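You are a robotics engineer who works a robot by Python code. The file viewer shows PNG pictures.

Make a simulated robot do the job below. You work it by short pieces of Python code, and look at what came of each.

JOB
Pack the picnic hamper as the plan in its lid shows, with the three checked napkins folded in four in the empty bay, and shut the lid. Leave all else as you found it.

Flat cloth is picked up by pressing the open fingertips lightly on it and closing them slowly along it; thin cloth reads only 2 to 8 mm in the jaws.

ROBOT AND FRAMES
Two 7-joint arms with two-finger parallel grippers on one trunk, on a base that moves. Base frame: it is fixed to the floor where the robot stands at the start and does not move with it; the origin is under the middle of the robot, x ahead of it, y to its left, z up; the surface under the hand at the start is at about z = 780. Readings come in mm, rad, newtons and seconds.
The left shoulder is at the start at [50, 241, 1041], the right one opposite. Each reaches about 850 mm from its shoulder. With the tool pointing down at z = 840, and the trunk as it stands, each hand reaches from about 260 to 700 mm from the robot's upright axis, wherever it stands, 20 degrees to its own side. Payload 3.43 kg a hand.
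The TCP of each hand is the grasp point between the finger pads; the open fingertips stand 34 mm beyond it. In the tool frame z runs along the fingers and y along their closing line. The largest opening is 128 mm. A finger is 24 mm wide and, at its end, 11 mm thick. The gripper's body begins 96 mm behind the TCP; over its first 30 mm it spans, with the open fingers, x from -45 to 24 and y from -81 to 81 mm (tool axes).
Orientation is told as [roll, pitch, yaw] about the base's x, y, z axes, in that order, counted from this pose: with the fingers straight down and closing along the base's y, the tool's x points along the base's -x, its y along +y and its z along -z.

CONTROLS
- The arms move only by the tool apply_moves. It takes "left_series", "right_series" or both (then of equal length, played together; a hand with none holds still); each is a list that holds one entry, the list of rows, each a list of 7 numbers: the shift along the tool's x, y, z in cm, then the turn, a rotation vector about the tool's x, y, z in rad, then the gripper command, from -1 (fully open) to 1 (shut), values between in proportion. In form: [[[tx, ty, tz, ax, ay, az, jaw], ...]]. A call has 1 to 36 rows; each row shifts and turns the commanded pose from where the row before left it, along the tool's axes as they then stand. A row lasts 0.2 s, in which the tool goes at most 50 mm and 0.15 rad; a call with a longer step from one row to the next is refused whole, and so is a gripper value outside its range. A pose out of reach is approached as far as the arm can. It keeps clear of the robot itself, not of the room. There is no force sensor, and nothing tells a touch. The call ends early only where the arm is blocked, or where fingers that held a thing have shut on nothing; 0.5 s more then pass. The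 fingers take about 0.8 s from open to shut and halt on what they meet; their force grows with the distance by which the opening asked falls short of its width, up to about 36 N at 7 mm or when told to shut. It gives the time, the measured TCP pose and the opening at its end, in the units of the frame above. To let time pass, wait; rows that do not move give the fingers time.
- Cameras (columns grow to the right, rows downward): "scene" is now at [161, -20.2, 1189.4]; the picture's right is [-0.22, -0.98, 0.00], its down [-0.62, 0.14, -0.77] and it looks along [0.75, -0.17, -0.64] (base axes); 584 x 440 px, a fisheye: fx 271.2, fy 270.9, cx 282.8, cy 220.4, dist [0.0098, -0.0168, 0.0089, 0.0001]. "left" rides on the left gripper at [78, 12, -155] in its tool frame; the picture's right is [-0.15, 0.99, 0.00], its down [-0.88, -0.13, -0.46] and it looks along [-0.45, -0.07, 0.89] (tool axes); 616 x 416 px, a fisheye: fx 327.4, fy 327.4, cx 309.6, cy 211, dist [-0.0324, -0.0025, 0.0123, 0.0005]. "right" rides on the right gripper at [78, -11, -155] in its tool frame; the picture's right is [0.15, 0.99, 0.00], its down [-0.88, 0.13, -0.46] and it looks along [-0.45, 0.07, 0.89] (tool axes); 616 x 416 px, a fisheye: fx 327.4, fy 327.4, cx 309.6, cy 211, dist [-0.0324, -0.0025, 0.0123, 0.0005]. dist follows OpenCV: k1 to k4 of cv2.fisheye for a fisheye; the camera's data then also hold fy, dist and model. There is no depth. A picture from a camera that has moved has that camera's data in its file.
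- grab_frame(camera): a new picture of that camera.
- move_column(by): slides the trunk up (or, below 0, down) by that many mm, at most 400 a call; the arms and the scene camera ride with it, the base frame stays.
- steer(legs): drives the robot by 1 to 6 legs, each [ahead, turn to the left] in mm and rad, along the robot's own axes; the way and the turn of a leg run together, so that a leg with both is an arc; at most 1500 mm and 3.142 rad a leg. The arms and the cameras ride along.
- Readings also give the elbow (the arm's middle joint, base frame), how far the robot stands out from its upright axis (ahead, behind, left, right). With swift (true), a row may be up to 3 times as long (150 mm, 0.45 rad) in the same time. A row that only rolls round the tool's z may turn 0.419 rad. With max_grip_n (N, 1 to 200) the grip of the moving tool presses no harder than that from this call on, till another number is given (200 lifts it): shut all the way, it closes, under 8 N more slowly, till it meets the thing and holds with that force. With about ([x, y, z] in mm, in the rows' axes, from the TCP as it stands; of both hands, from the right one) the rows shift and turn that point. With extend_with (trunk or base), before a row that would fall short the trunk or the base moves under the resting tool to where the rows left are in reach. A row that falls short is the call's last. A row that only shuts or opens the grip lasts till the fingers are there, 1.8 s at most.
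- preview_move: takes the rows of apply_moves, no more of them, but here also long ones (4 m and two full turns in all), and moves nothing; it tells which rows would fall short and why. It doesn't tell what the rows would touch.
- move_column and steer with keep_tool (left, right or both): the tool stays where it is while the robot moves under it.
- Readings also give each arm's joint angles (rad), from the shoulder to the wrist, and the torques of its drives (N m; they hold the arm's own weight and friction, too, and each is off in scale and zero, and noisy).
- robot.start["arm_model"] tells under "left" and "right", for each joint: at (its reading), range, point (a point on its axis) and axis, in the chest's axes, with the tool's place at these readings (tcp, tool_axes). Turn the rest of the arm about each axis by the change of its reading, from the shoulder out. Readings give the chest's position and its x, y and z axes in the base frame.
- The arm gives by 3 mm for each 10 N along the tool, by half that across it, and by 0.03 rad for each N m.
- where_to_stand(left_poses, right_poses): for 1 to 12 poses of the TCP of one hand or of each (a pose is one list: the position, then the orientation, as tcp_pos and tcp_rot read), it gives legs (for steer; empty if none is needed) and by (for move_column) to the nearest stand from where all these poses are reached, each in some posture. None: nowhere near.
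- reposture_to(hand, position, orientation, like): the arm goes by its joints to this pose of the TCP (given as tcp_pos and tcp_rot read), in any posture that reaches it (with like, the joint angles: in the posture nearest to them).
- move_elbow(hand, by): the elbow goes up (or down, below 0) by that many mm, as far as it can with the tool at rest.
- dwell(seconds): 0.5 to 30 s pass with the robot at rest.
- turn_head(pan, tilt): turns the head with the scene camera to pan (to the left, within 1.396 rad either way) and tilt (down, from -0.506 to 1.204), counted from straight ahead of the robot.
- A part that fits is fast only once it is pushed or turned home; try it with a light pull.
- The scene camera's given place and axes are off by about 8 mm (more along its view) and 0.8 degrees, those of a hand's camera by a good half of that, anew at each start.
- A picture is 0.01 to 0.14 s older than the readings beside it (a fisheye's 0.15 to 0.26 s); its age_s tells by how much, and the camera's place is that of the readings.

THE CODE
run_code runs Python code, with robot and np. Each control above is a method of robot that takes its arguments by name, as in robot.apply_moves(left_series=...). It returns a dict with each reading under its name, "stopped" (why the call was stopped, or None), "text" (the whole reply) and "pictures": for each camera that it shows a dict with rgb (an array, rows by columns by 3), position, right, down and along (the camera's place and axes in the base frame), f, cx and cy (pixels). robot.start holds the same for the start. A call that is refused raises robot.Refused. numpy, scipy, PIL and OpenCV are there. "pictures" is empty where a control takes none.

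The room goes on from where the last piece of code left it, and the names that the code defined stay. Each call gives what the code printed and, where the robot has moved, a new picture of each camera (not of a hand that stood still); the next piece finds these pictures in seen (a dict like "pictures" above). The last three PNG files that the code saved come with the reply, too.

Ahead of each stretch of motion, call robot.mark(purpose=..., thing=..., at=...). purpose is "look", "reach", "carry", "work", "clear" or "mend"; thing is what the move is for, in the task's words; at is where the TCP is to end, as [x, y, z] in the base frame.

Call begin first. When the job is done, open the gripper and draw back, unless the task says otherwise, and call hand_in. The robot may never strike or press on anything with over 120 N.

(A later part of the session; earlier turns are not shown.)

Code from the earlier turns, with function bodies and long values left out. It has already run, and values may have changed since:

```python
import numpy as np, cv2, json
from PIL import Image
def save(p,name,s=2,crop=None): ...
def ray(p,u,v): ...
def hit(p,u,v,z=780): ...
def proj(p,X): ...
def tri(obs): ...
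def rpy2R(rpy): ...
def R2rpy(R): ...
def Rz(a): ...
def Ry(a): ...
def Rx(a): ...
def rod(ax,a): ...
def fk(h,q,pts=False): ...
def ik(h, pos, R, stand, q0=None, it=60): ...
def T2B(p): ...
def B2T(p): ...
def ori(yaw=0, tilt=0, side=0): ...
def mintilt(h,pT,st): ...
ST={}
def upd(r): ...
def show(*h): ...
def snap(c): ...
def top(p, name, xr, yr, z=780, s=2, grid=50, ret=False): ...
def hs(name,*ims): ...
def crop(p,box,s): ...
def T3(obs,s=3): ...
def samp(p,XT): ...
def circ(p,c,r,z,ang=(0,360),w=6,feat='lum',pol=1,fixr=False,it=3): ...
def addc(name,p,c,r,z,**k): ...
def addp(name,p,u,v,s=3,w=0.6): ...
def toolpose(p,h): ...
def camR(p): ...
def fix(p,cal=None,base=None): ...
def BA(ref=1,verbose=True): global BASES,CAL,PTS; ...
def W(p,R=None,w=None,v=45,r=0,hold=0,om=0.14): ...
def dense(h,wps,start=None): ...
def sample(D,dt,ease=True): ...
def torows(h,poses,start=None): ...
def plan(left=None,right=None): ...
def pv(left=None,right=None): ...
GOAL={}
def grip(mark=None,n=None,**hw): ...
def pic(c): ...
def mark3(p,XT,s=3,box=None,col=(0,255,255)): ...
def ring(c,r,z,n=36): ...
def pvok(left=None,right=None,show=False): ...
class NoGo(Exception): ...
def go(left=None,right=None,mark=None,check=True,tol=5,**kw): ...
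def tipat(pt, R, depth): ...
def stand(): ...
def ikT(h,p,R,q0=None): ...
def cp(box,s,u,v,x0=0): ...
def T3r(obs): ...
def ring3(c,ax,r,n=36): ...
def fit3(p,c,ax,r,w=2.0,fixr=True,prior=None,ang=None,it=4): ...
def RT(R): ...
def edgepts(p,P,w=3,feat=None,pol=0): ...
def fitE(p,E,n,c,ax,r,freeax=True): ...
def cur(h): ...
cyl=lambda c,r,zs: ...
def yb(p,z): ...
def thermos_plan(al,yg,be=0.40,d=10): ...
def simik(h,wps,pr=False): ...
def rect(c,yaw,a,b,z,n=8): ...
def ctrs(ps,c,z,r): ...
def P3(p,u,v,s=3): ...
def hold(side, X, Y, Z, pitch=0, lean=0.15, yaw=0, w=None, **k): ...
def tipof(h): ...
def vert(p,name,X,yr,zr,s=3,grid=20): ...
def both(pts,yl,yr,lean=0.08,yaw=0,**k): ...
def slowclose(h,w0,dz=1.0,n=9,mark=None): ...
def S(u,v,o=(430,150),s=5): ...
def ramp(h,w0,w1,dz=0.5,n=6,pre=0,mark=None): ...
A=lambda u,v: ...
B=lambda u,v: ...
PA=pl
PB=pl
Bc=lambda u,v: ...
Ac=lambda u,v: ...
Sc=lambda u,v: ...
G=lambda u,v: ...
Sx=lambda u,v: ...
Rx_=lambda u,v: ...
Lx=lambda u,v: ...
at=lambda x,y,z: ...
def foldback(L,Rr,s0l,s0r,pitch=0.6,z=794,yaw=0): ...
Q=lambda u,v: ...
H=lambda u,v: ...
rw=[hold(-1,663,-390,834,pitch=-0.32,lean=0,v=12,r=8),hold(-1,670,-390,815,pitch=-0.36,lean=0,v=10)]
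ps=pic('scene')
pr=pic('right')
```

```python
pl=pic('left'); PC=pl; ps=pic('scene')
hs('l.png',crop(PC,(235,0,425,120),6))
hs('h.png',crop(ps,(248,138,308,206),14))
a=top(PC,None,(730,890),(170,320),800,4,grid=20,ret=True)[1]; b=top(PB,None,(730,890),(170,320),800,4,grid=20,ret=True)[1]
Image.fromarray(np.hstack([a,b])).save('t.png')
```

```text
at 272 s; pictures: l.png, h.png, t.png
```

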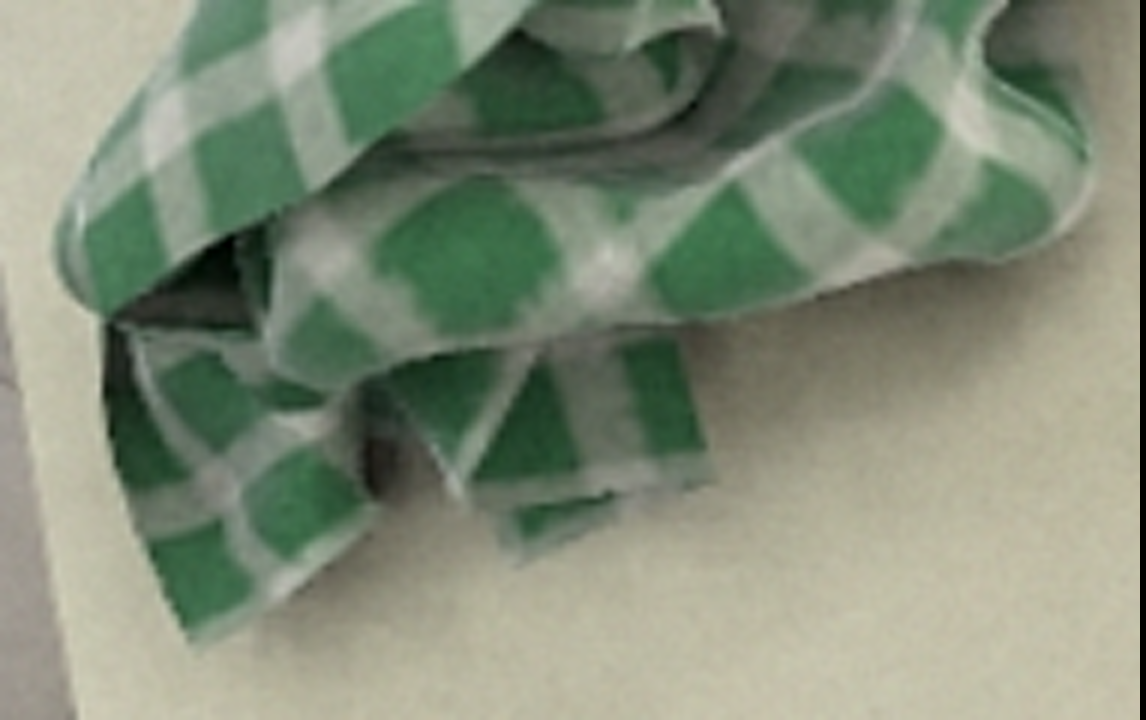

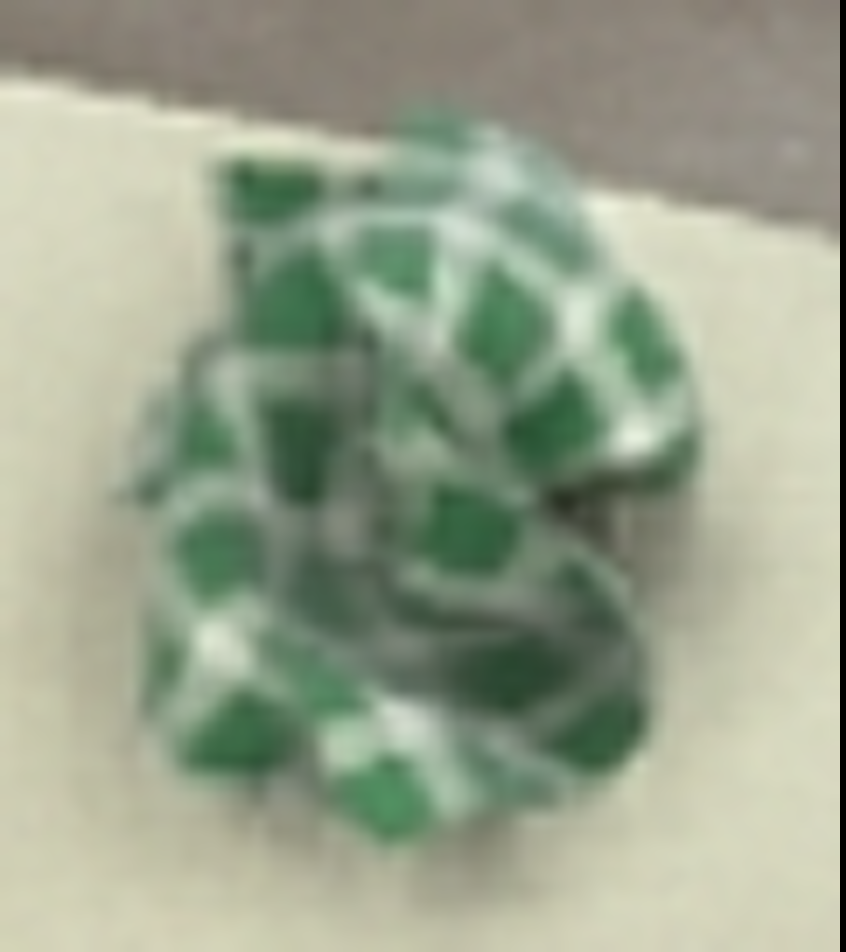

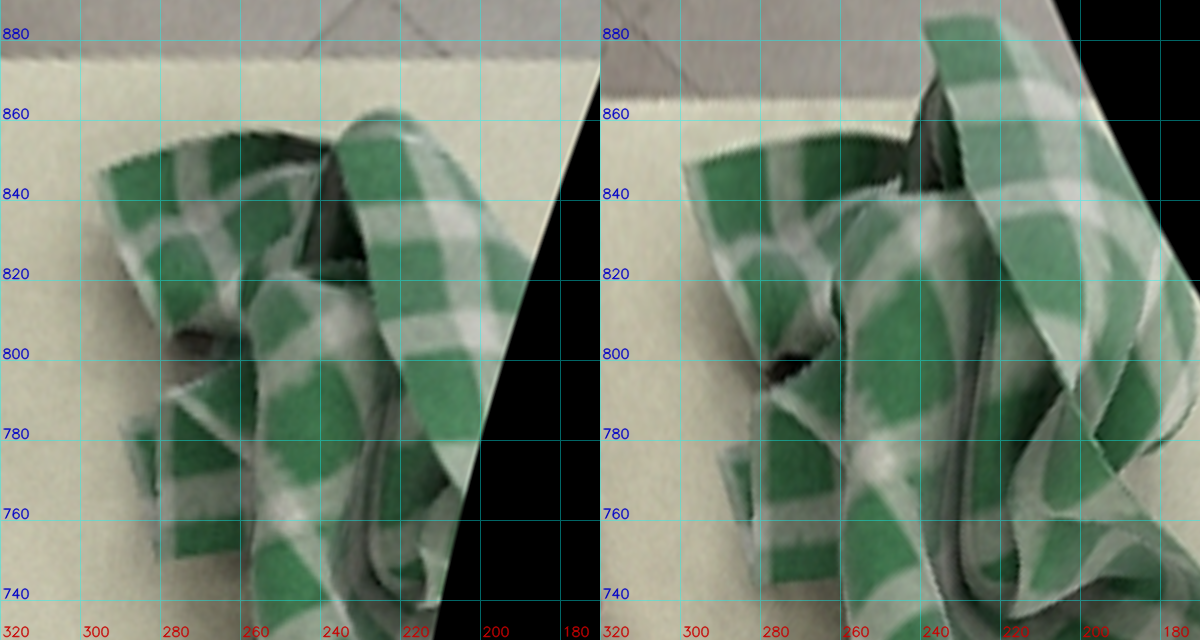

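```python
Cc=lambda u,v:S(u,v,(235,0),6)
pts={'c1':((148,487),(368,1005),(195,648)),
 'far edge1':((118,408),(272,928),(137,515)),
 'left edge1':((200,440),(385,905),(280,588)),
 'left edge2':((252,383),(413,800),(378,505)),
 'cross':((172,388),(308,868),(222,482)),
 'far edge2':((100,300),(172,828),(108,330))}
for n,(a,b,c) in pts.items(): print(n,T3r([(PA,*B(*a)),(PB,*G(*b)),(PC,*Cc(*c))]))
print(B2T(PA['position']),B2T(PB['position']),B2T(PC['position']))
print(ST['stands out'],ST['trunk travel left (down, up)'])
hs('a.png',crop(PA,(70,40,130,105),10),crop(PB,(25,140,90,205),10))
```

```text
c1 (array([840.65, 297.21, 805.54]), [0.9, 1.4, 1.6])
far edge1 (array([851.16, 272.77, 801.34]), [1.0, 1.5, 1.4])
left edge1 (array([831.7 , 288.63, 791.79]), [1.3, 0.5, 0.9])
left edge2 (array([816.42, 278.14, 782.55]), [0.5, 1.3, 1.1])
cross (array([839.34, 270.85, 792.36]), [2.0, 1.7, 2.3])
far edge2 (array([847.94, 242.61, 805.02]), [0.6, 3.1, 3.0])
[ 526.98  352.89 1126.68] [ 581.15  272.24 1000.4 ] [ 639.47  283.2  1060.59]
[720.0, 280.0, 500.0, 590.0] [-273.0, 128.0]
at 272 s; pictures: a.png
```

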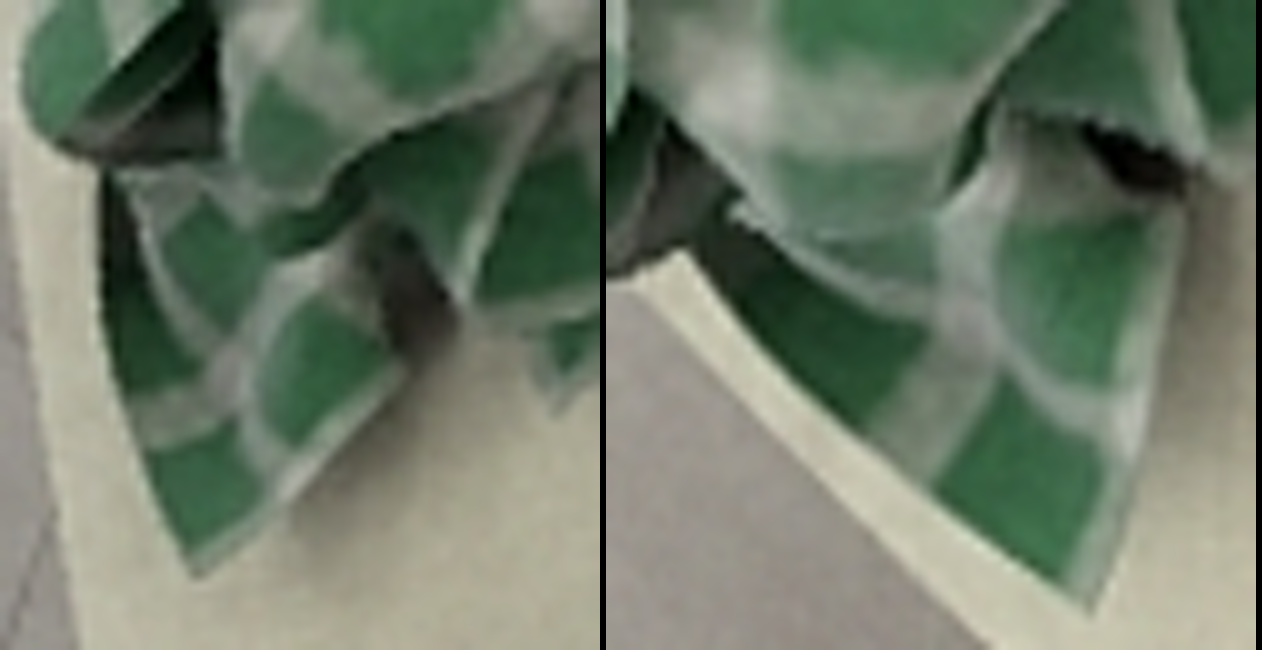

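```python
Rr=ori(np.radians(-118),np.radians(-65))
rw=[W((595,-330,1000),ori(-1.5,-0.15),r=40),W((560,-170,1010),ori(-1.7,-0.6),r=40),W((530,0,1000),Rr,w=30)]
lw=[hold(1,710,320,897,pitch=0.42,lean=0.1,r=30),hold(1,670,280,895,pitch=0.28,lean=0.1,r=30),hold(1,650,235,880,pitch=0.2,lean=0.1,w=24)]
print(simik('left',lw),simik('right',rw))
go(left=lw,right=rw,mark=('reach','green napkin'))
pl=pic('left'); PD=pl; pr=pic('right'); RD=pr; ps=pic('scene')
save(pl,'l.png',2); hs('r.png',crop(pr,(300,90,420,200),8))
```

```text
(0, array([1.07, 1.01, 0.63, 1.07, 1.45, 0.8 , 1.79])) (np.float64(0.1), array([0.73, 1.33, 0.51, 0.07, 0.4 , 0.37, 1.93]))
left at [643.88 237.86 913.4 ] err [ 0.6  -0.53  0.24] rot err [ 0. -0.  0.] w 24.2 q [ 1.89  0.61 -1.93  1.44 -1.33  1.22 -0.96] t 274.3
right at [530.95  -0.3  999.8 ] err [ 0.95 -0.3  -0.2 ] rot err [-0.   0.5  0. ] w 30.0 q [ 1.81  1.03 -1.84  2.44 -2.44  0.53  1.04] t 274.3
at 274 s; pictures: scene, right, left, l.png, r.png
```

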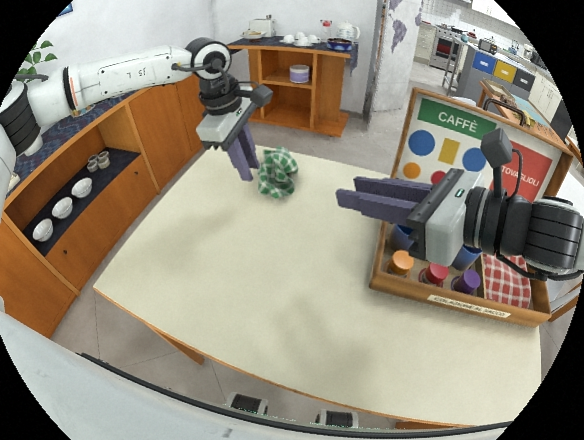

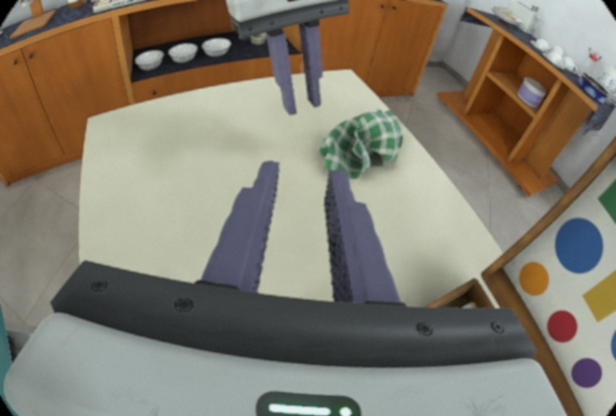

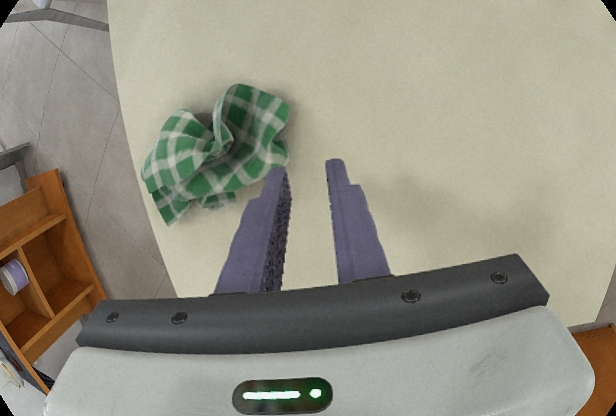

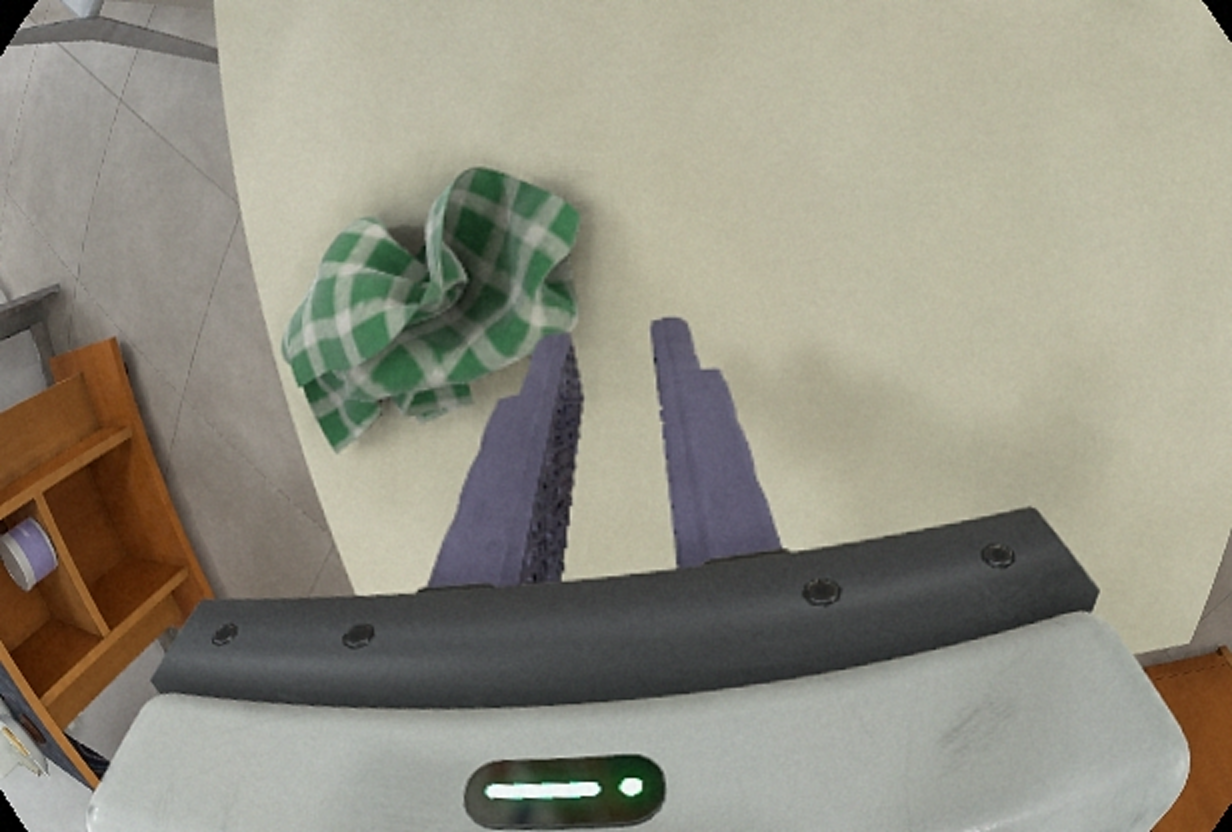

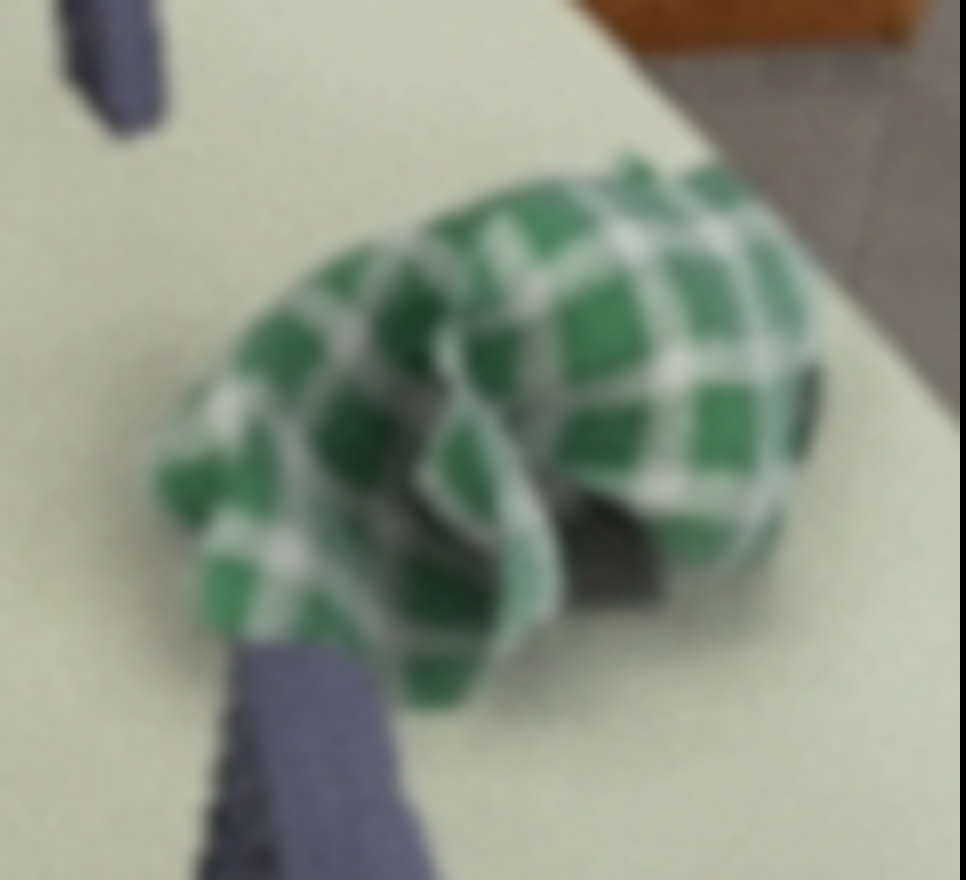

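```python
ims=[pic('left')['rgb'].astype(float) for i in range(4)]
PD=dict(PD); PD['rgb']=np.clip(np.mean(ims,0),0,255).astype(np.uint8)
hs('l.png',crop(PD,(135,75,300,235),7))
hs('h.png',crop(ps,(248,138,308,206),14))
hs('g.png',crop(PB,(0,0,150,210),5))
```

```text
at 274 s; pictures: l.png, h.png, g.png
```

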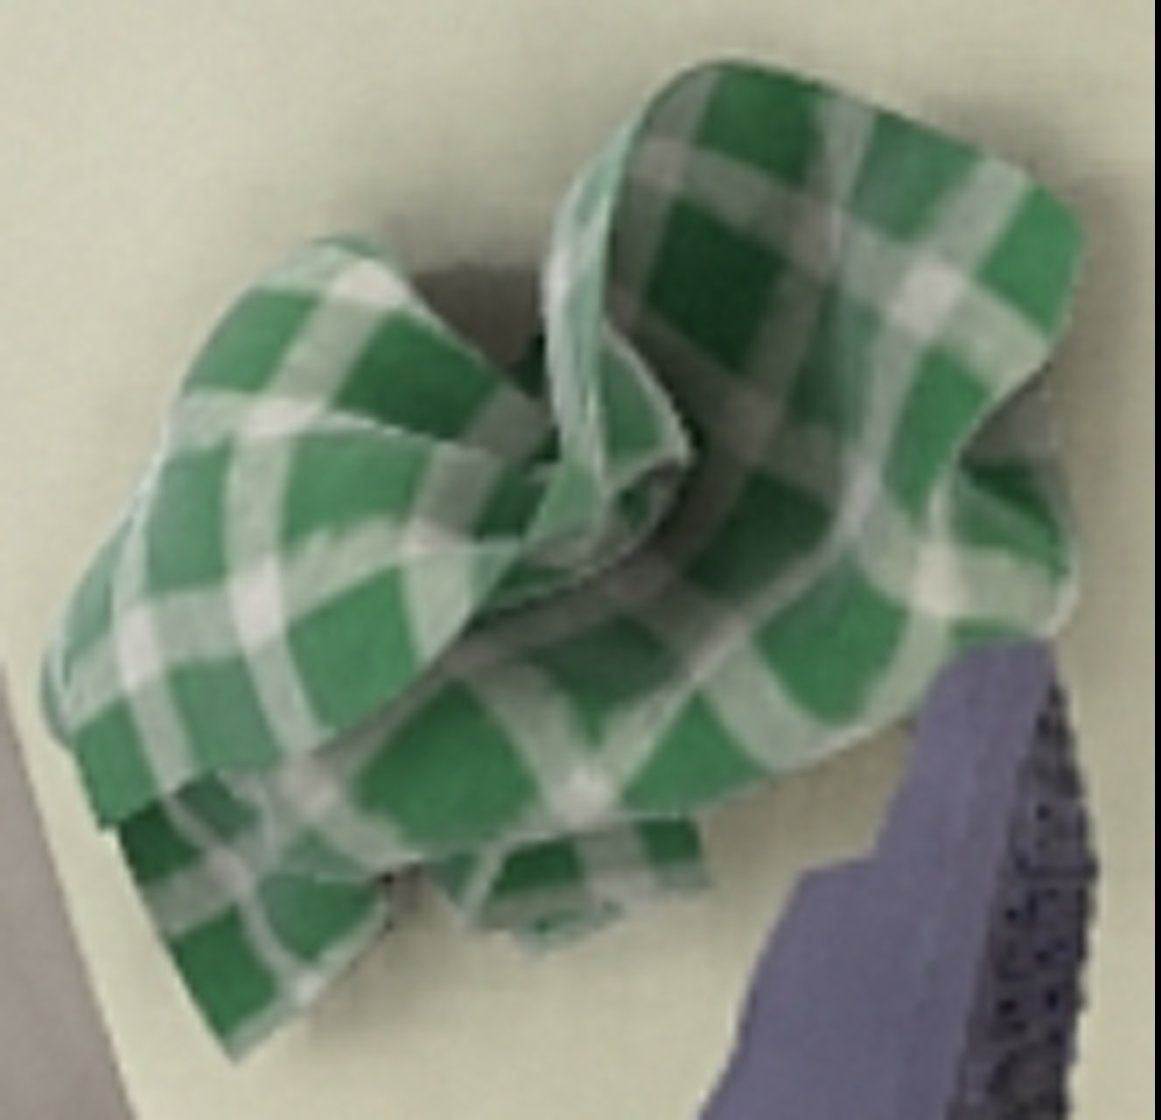

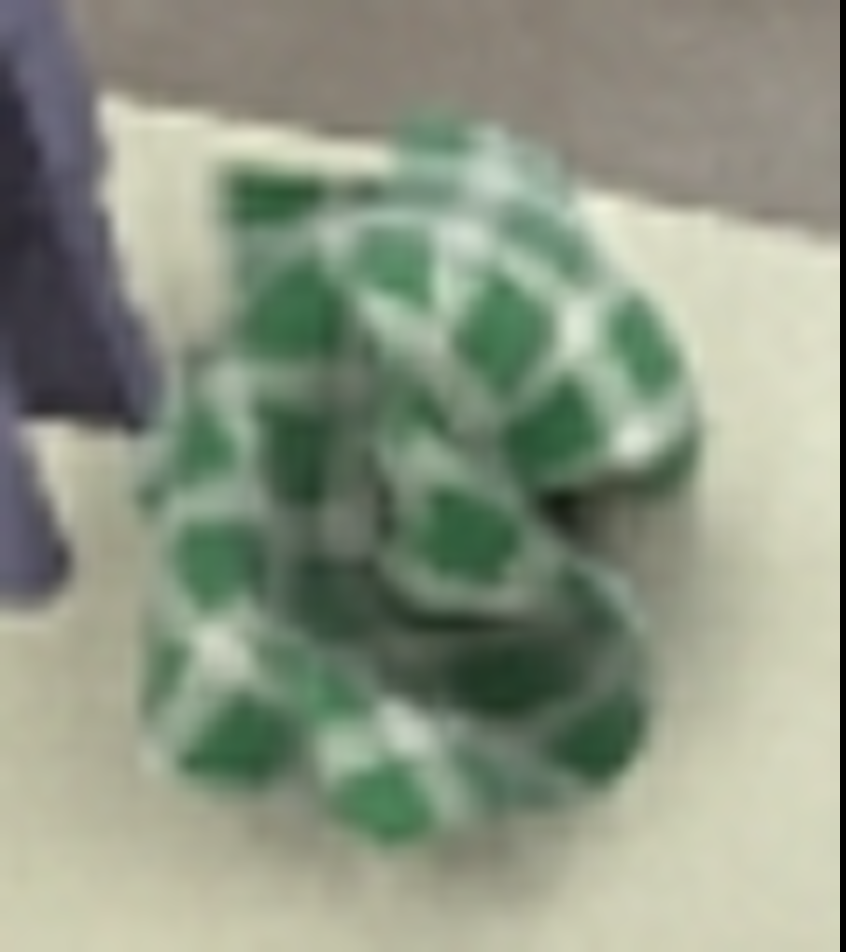

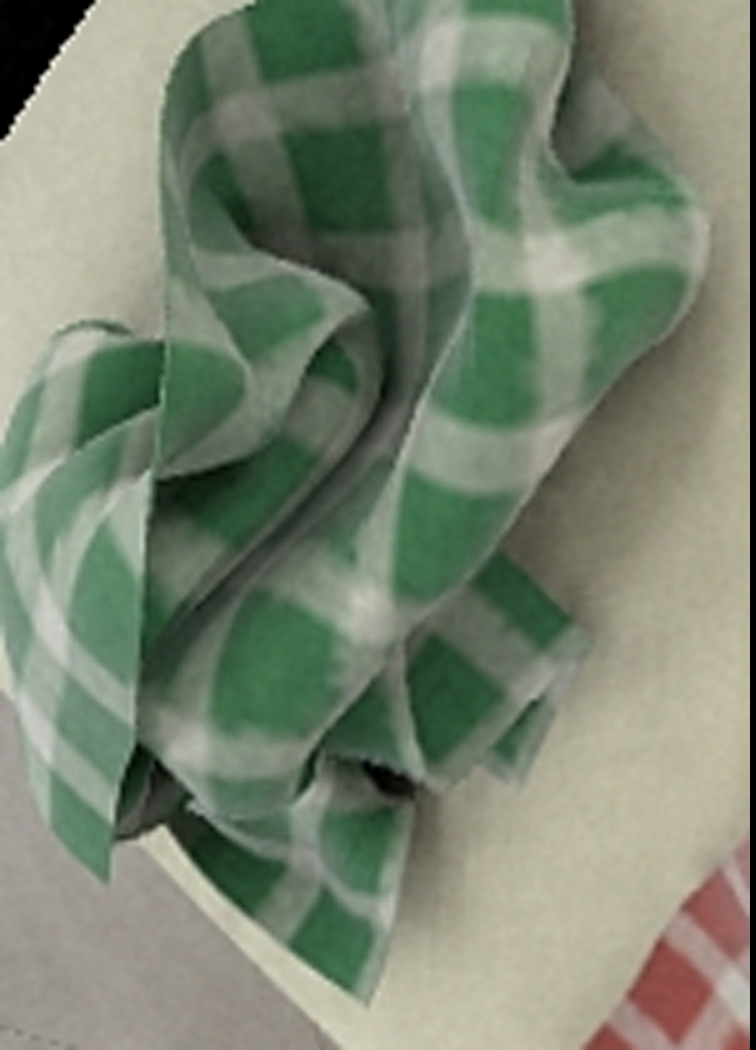

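```python
D=lambda u,v:S(u,v,(135,75),7); Sg=lambda u,v:S(u,v,(248,138),14); Rg_=lambda u,v:S(u,v,(300,90),8)
print('c1',T3r([(PD,*D(235,1062)),(PB,*G(368,1005)),(PC,*Cc(195,648)),(RD,*Rg_(630,152)),(ps,*Sg(218,168))]))
print('c4',T3r([(PD,*D(100,830)),(PB,*G(108,884)),(PC,*Cc(108,322))]))
print('c4+',T3r([(PD,*D(100,830)),(PB,*G(108,884)),(PC,*Cc(108,322)),(RD,*Rg_(715,163)),(ps,*Sg(405,112))]))
print('edge s1',T3r([(PD,*D(185,782)),(PB,*G(118,808)),(PC,*Cc(190,262))]))
print('edge s2',T3r([(PD,*D(297,757)),(PB,*G(135,722)),(PC,*Cc(330,180))]))
print('cross1',T3r([(PD,*D(137,640)),(PB,*G(35,700)),(PC,*Cc(165,125)),(RD,*Rg_(718,238)),(ps,*Sg(497,175))]))
print('cross2',T3r([(PD,*D(255,600)),(PB,*G(50,620)),(PC,*Cc(298,40)),(RD,*Rg_(630,238)),(ps,*Sg(465,235))]))
print('eb',T3r([(PD,*D(70,745)),(PB,*G(48,820))]))
print('near tip',T3r([(PD,*D(1082,235)),(ps,*Sg(390,840)),(RD,*Rg_(205,610))]))
print('near cross',T3r([(PD,*D(930,295)),(ps,*Sg(405,730)),(RD,*Rg_(285,555))]))
```

```text
c1 (array([843.67, 296.82, 803.57]), [1.8, 2.1, 0.8, 4.2, 2.5])
c4 (array([821.01, 244.88, 840.33]), [1.2, 1.9, 0.9])
c4+ (array([819.74, 244.86, 842.22]), [1.7, 1.8, 1.0, 3.0, 1.7])
edge s1 (array([803.99, 239.67, 840.26]), [1.6, 1.8, 0.4])
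edge s2 (array([775.05, 235.96, 849.07]), [1.1, 2.0, 1.1])
cross1 (array([801.41, 218.96, 844.11]), [1.4, 2.0, 0.6, 3.1, 0.8])
cross2 (array([775.11, 215.79, 850.09]), [1.6, 1.8, 0.5, 3.2, 2.3])
eb (array([821.08, 231.  , 841.39]), [0.3, 0.3])
near tip (array([679.02, 192.76, 795.84]), [0.6, 3.4, 3.4])
near cross (array([697.65, 196.97, 802.45]), [0.7, 2.4, 2.3])
at 274 s; pictures: none, as the robot has not moved
```

```python
c4=np.array([821,245,841.])
def pinchpose(h,t,off=(-11,4,14)):
    R=ori(np.radians(h),np.radians(t))@Rz(-np.pi/2); return c4-RT(R)@np.array(off,float),R
for h,t in((-45,62),(-50,62),(-50,70),(-54,70),(-54,76),(-58,76)):
    p,R=pinchpose(h,t); M=RT(R)
    lw=[hold(1,690,300,915,pitch=0.7,lean=0.05,yaw=-0.3,r=30),W(p-45*M[:,2],R,w=30,r=15),W(p,R,v=12)]
    body=min((p+M@np.array([x,y,-96]))[2] for x in(-45,24) for y in(-81,81))
    print(h,t,simik('left',lw),'body low',round(body),pvok(lw,None))
```

```text
-45 62 (np.float64(0.4), array([1.07, 0.89, 0.64, 0.67, 1.32, 0.84, 0.15])) body low 825 True
-50 62 (np.float64(0.4), array([1.07, 0.77, 0.64, 0.43, 1.32, 0.84, 0.03])) body low 825 True
preview 15 rows: left hand would fall short: row 14 (row 14: joint 7 at its end (1 is at the shoulder); short by 9.0 mm and 0.0 rad; another posture of the arm reaches the last pose; with extend_with the robot looks for a place from which the rows are in reach)
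-50 70 (np.float64(11.0), array([1.07, 0.67, 0.64, 0.53, 1.29, 0.83, 0.03])) body low 806 False
preview 15 rows: left hand would fall short: row 11, 13, 14 (row 11: joint 7 at its end (1 is at the shoulder); short by 8.0 mm and 0.035 rad; the last pose is in reach with the trunk moved by -50.0 mm; with extend_with the robot looks for a place from which the rows are in reach)
-54 70 (np.float64(27.6), array([1.07, 0.68, 0.64, 0.53, 1.29, 0.76, 0.03])) body low 806 False
preview 15 rows: left hand would fall short: row 11, 14 (row 11: joint 7 at its end (1 is at the shoulder); short by 15.0 mm and 0.087 rad; the last pose is in reach with the trunk moved by -50.0 mm; with extend_with the robot looks for a place from which the rows are in reach)
-54 76 (np.float64(46.0), array([1.07, 0.62, 0.64, 0.6 , 1.14, 0.75, 0.03])) body low 793 False
preview 16 rows: left hand would fall short: row 11, 12, 14, 15 (row 11: joint 7 at its end (1 is at the shoulder); short by 9.0 mm and 0.052 rad; the last pose is in reach with the trunk moved by -150.0 mm; with extend_with the robot looks for a place from which the rows are in reach)
-58 76 (np.float64(62.4), array([1.07, 0.62, 0.64, 0.59, 1.1 , 0.67, 0.03])) body low 793 False
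at 274 s; pictures: scene
```

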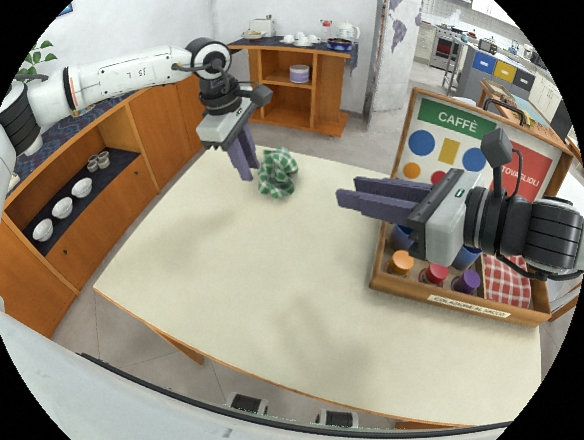

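```python
def pinchpose(h,t,roll=0,off=(-11,4,14)):
    R=ori(np.radians(h),np.radians(t))@Rz(-np.pi/2+roll); return c4-RT(R)@np.array(off,float),R
for roll in(-0.15,0.15):
    p,R=pinchpose(-50,62,roll); M=RT(R)
    lw=[hold(1,690,300,915,pitch=0.7,lean=0.05,yaw=-0.3,r=30),W(p-45*M[:,2],R,w=30,r=15),W(p,R,v=12)]
    print(roll,M[:,0],simik('left',lw))
p,R=pinchpose(-50,62,-0.15); M=RT(R)
if M[2,0]<0: p,R=pinchpose(-50,62,0.15); M=RT(R)
PG,RG=p,R
lw=[hold(1,700,295,915,pitch=0.7,lean=0.05,yaw=-0.35,r=30),W(p-38*M[:,2],R,w=32,v=25)]
print(simik('left',lw))
go(left=lw,mark=('reach','green napkin'))
pl=pic('left'); PE=pl; save(pl,'l.png',2)
```

```text
-0.15 [-0.71 -0.69  0.13] (np.float64(0.4), array([1.07, 0.78, 0.64, 0.42, 1.32, 0.84, 0.13]))
0.15 [-0.8  -0.58 -0.13] (np.float64(10.4), array([1.07, 0.72, 0.64, 0.58, 1.29, 0.84, 0.03]))
(np.float64(0.2), array([1.08, 0.95, 0.64, 0.65, 1.37, 0.84, 0.21]))
left at [784.28 271.04 870.6 ] err [-1.02 -0.51  0.24] rot err [-0.3  0.1 -0.1] w 31.2 q [ 1.28  0.55 -1.32  0.69 -0.74  0.93 -2.78] t 276.9
at 277 s; pictures: scene, left, l.png
```

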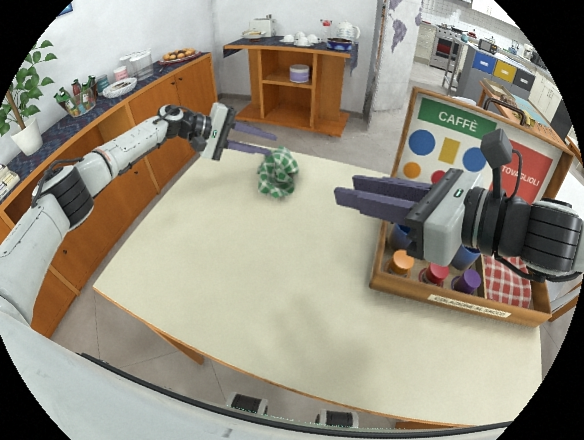

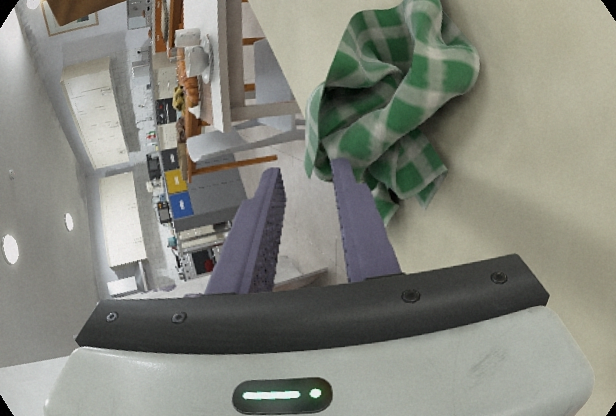

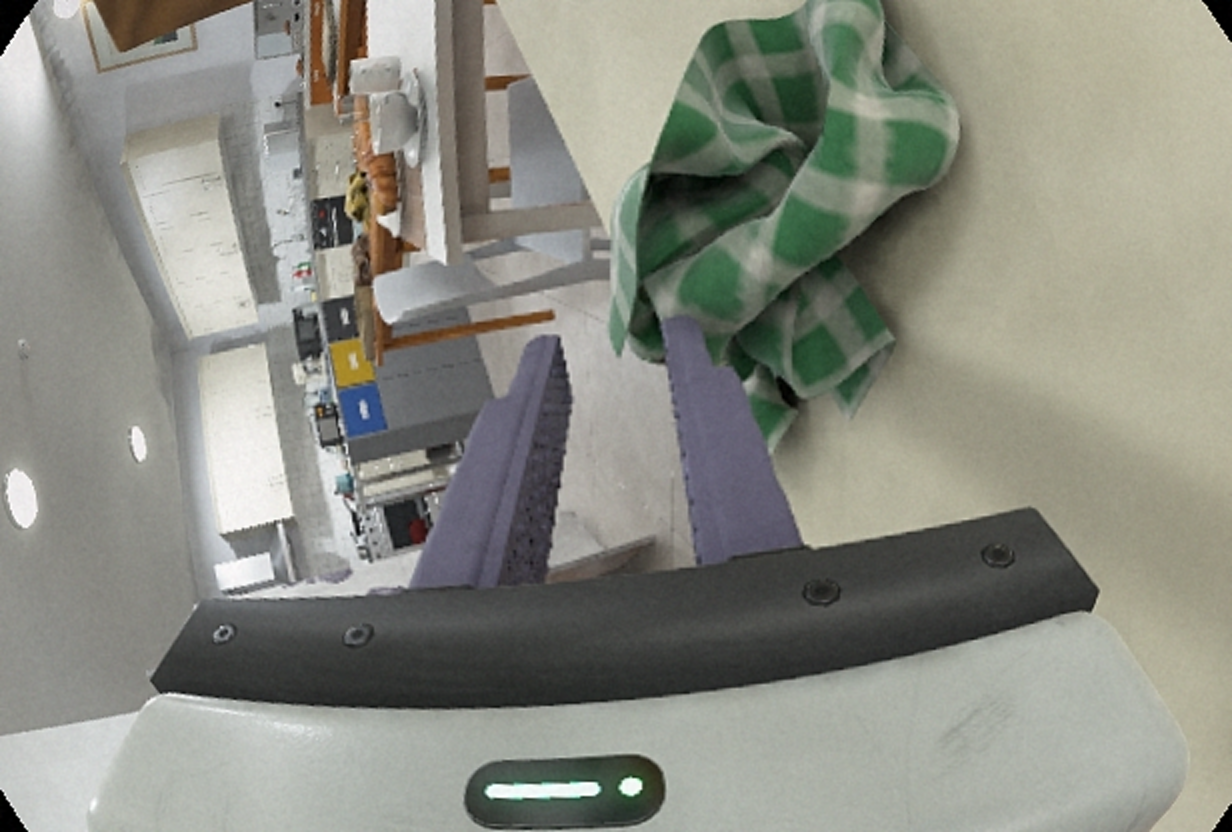

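```python
hs('l.png',crop(PE,(270,70,400,230),7))
kk=T3r([(PD,*D(100,830)),(PB,*G(108,884)),(PC,*Cc(108,322)),(PE,*H(618,358))]); print(kk)
p,R=cur('left'); print(RT(R).T@(kk[0]-p))
for q in ((804,239.7,840.3),(775,236,849),(821,231,841.4),(801.4,219,844)): print(RT(RG).T@(np.array(q)-PG))
print(RT(RG).T@(kk[0]-PG))
```

```text
(array([814.61, 244.22, 846.47]), [2.2, 3.0, 1.4, 2.4])
[-6.5   1.62 46.65]
[ 4.67 10.25  8.27]
[29.03 13.67 -9.78]
[-1.3   0.02 23.28]
[21.28  2.72 19.05]
[-5.19  1.66  8.33]
at 277 s; pictures: l.png
```

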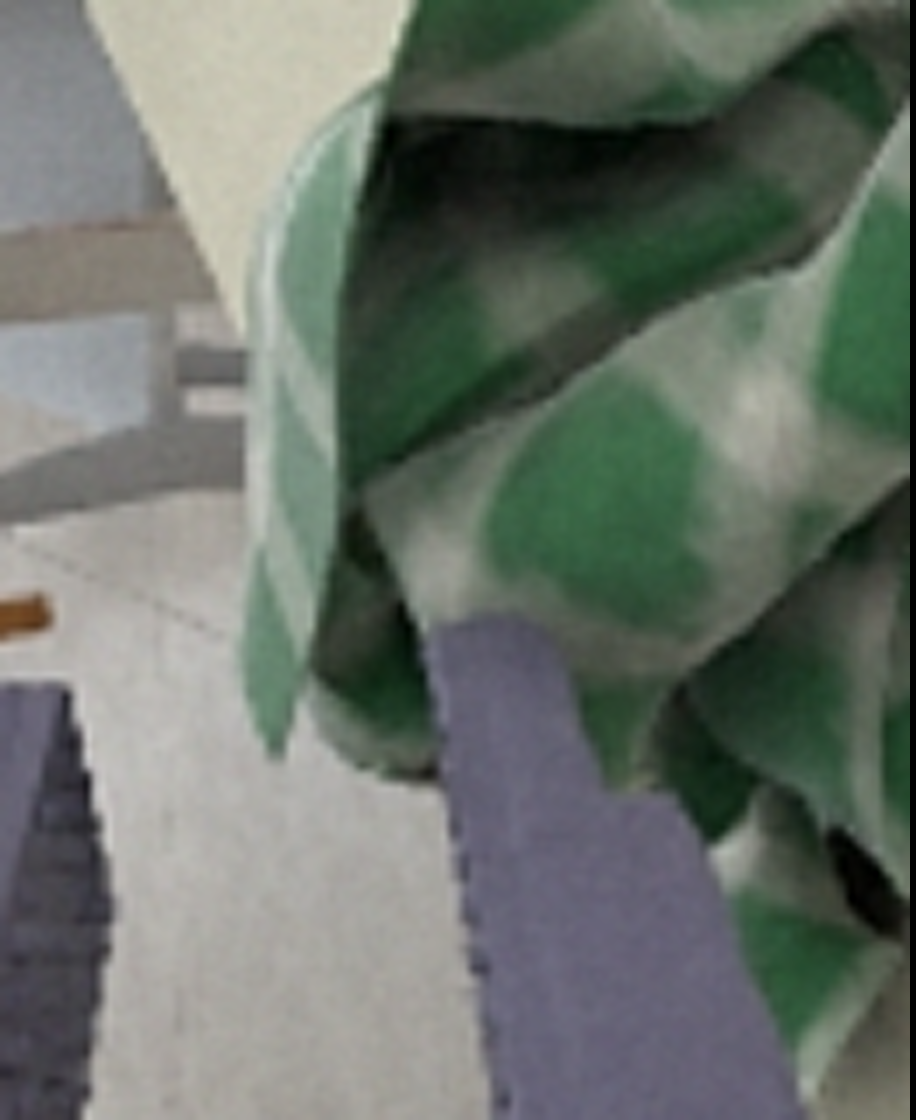

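```python
p,R=GOAL['left'][0],GOAL['left'][1]
go(left=[W(p+RT(R)@[1.5,1,35],R,v=12)],mark=('reach','green napkin'))
pl=pic('left'); hs('l.png',crop(pl,(250,70,380,230),6))
ps=pic('scene'); hs('h.png',crop(ps,(238,118,308,206),11))
```

```text
left at [803.88 248.37 853.4 ] err [0.19 1.26 0.15] rot err [ 0.1 -0.2 -0.1] w 31.2 q [ 1.27  0.41 -1.3   0.5  -0.74  0.94 -2.85] t 278.1
at 278 s; pictures: scene, left, l.png, h.png
```

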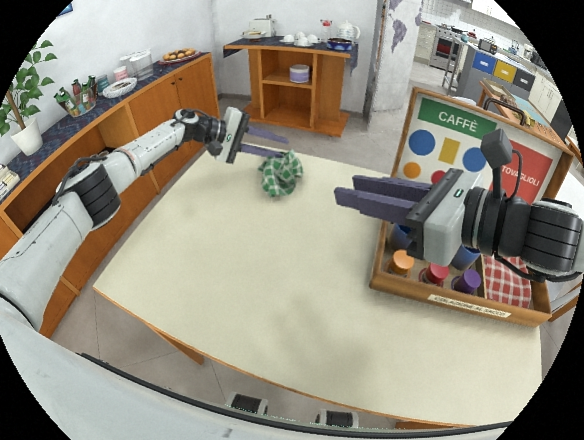

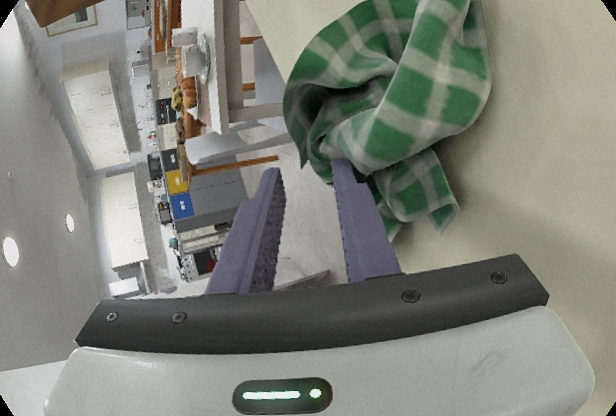

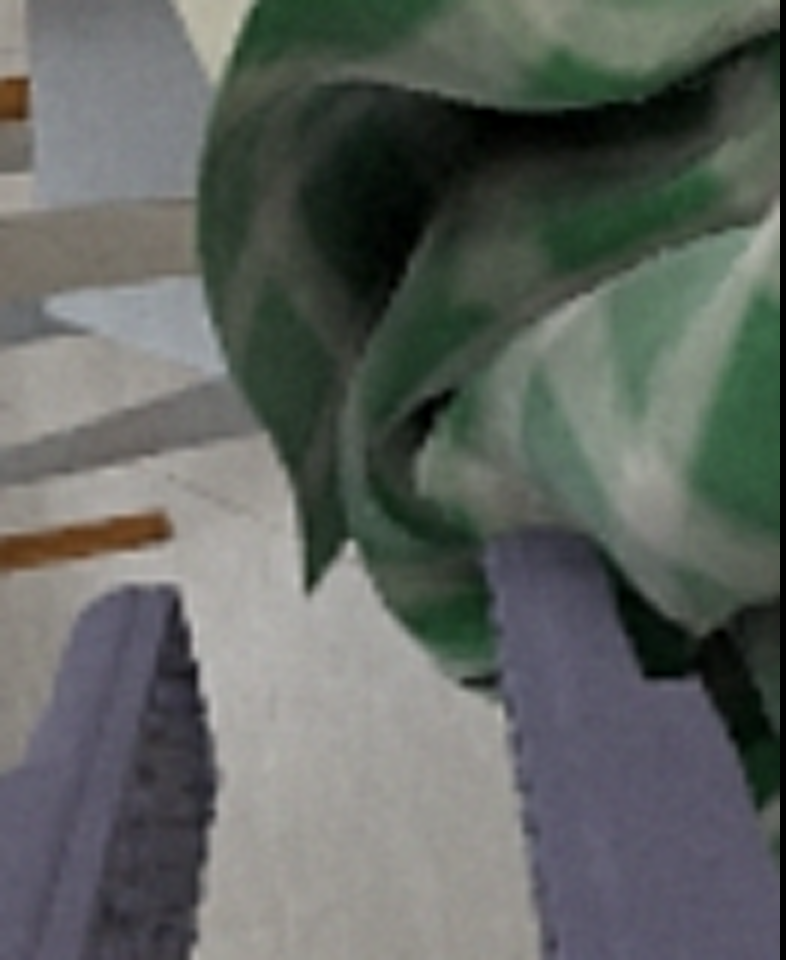

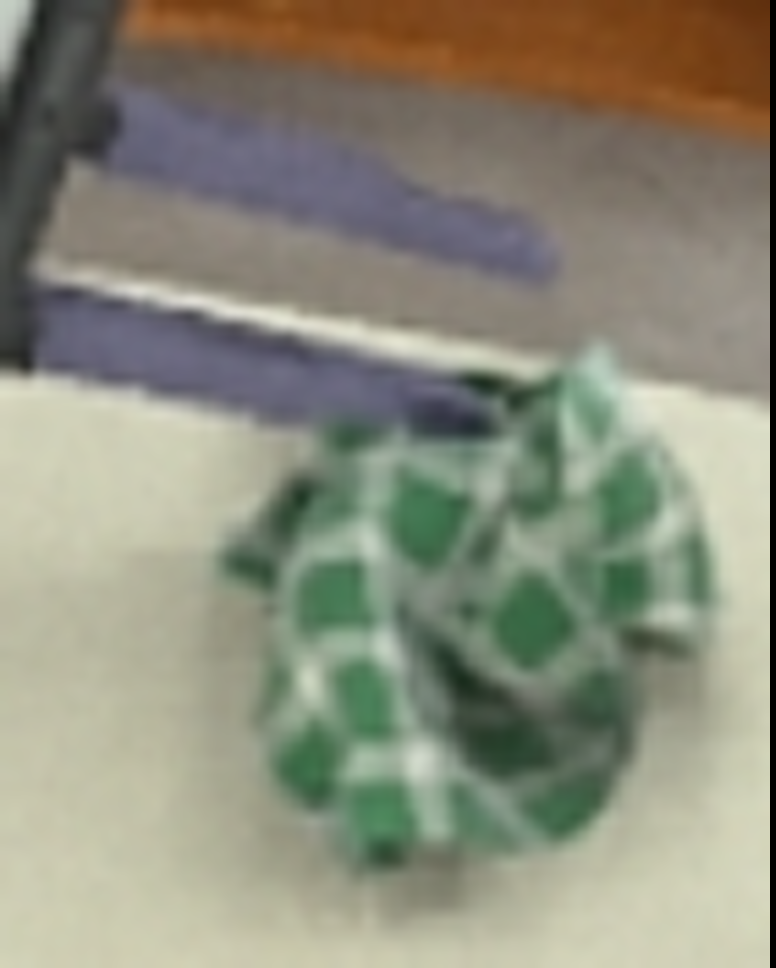

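```python
pl=pic('left'); ps=pic('scene'); pr=pic('right')
hs('r.png',crop(pr,(310,85,420,195),8)); hs('h.png',crop(ps,(258,128,312,200),14)); hs('l.png',crop(pl,(260,20,420,200),6))
kk=T3r([(pl,*S(310,598,(250,70),6)),(ps,*S(600,345,(238,118),11))]); p,R=cur('left'); print(kk,RT(R).T@(kk[0]-p))
```

```text
(array([839.83, 207.03, 827.4 ]), [2.2, 2.2]) [-0.54 -2.72 60.58]
at 278 s; pictures: r.png, h.png, l.png
```

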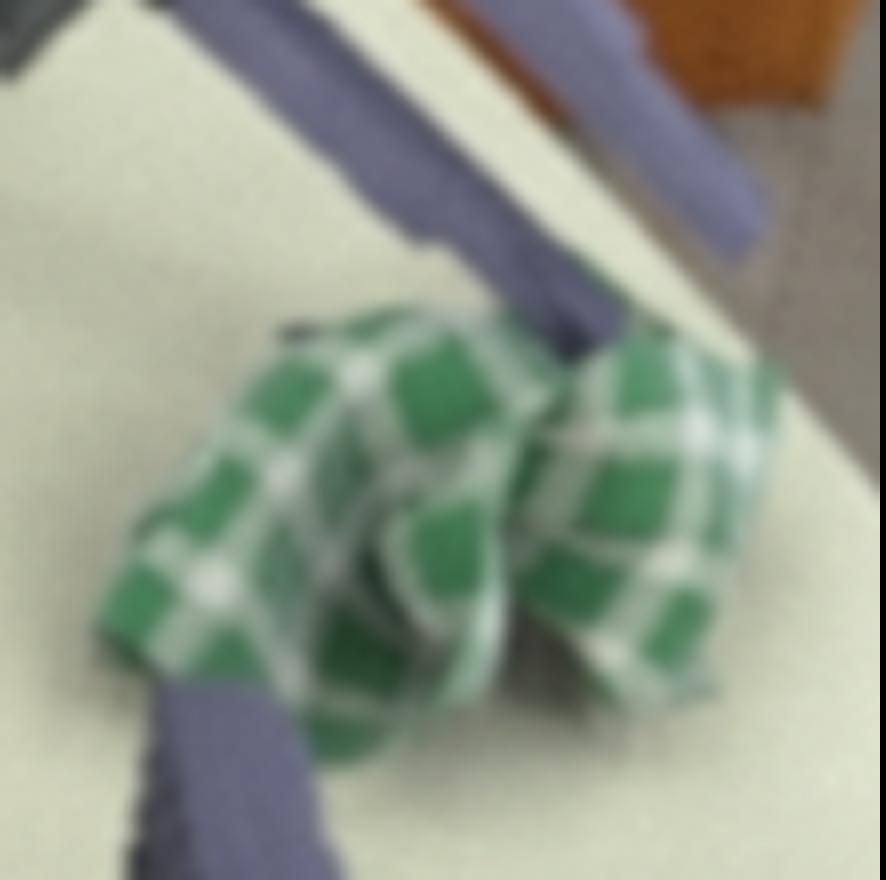

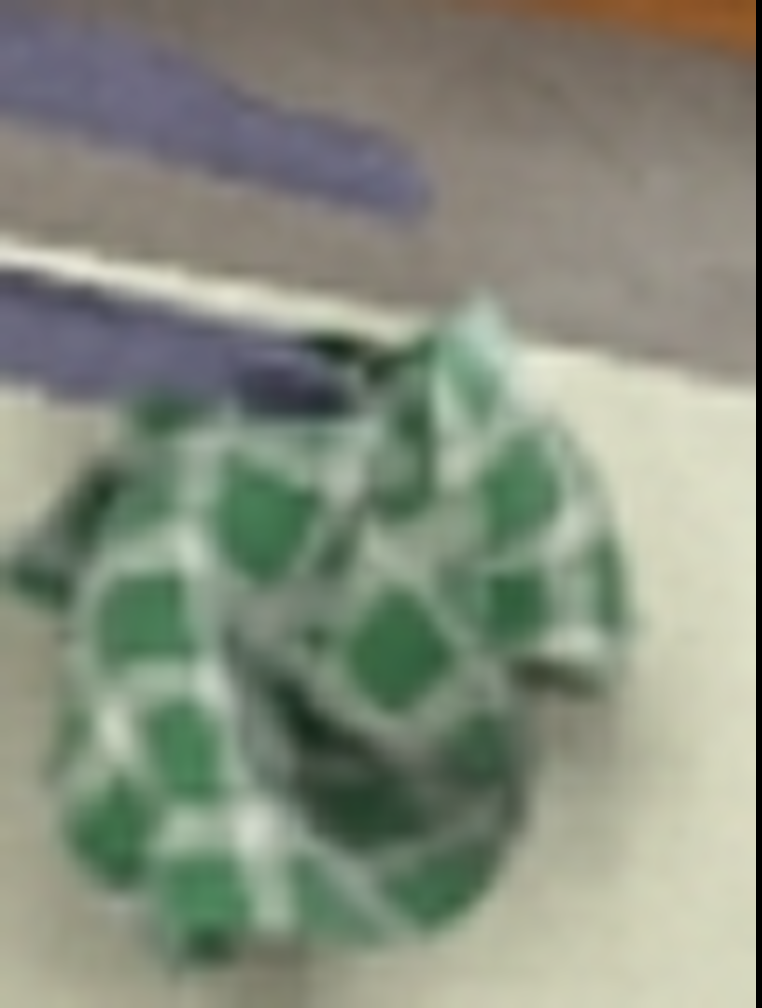

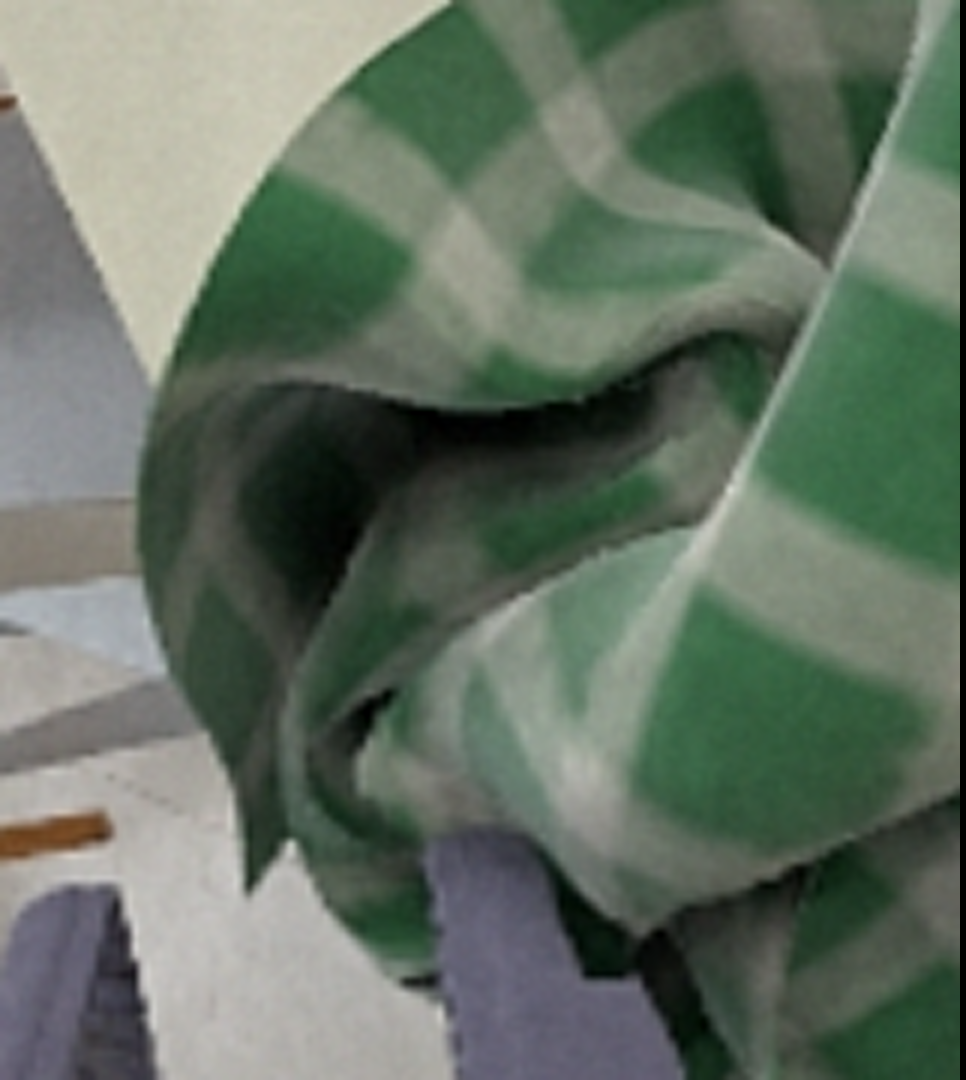

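```python
p,R=GOAL['left'][0],GOAL['left'][1]
go(left=[W(p+RT(R)@[0,-4,-38],R,v=12,w=20)],mark=('mend','green napkin'))
```

```text
left at [783.69 271.66 874.4 ] err [-0.08 -0.1  -0.18] rot err [ 0.4 -0.  -0. ] w 20.3 q [ 1.28  0.56 -1.32  0.72 -0.76  0.92 -2.76] t 279.6
at 280 s; pictures: scene, left
```

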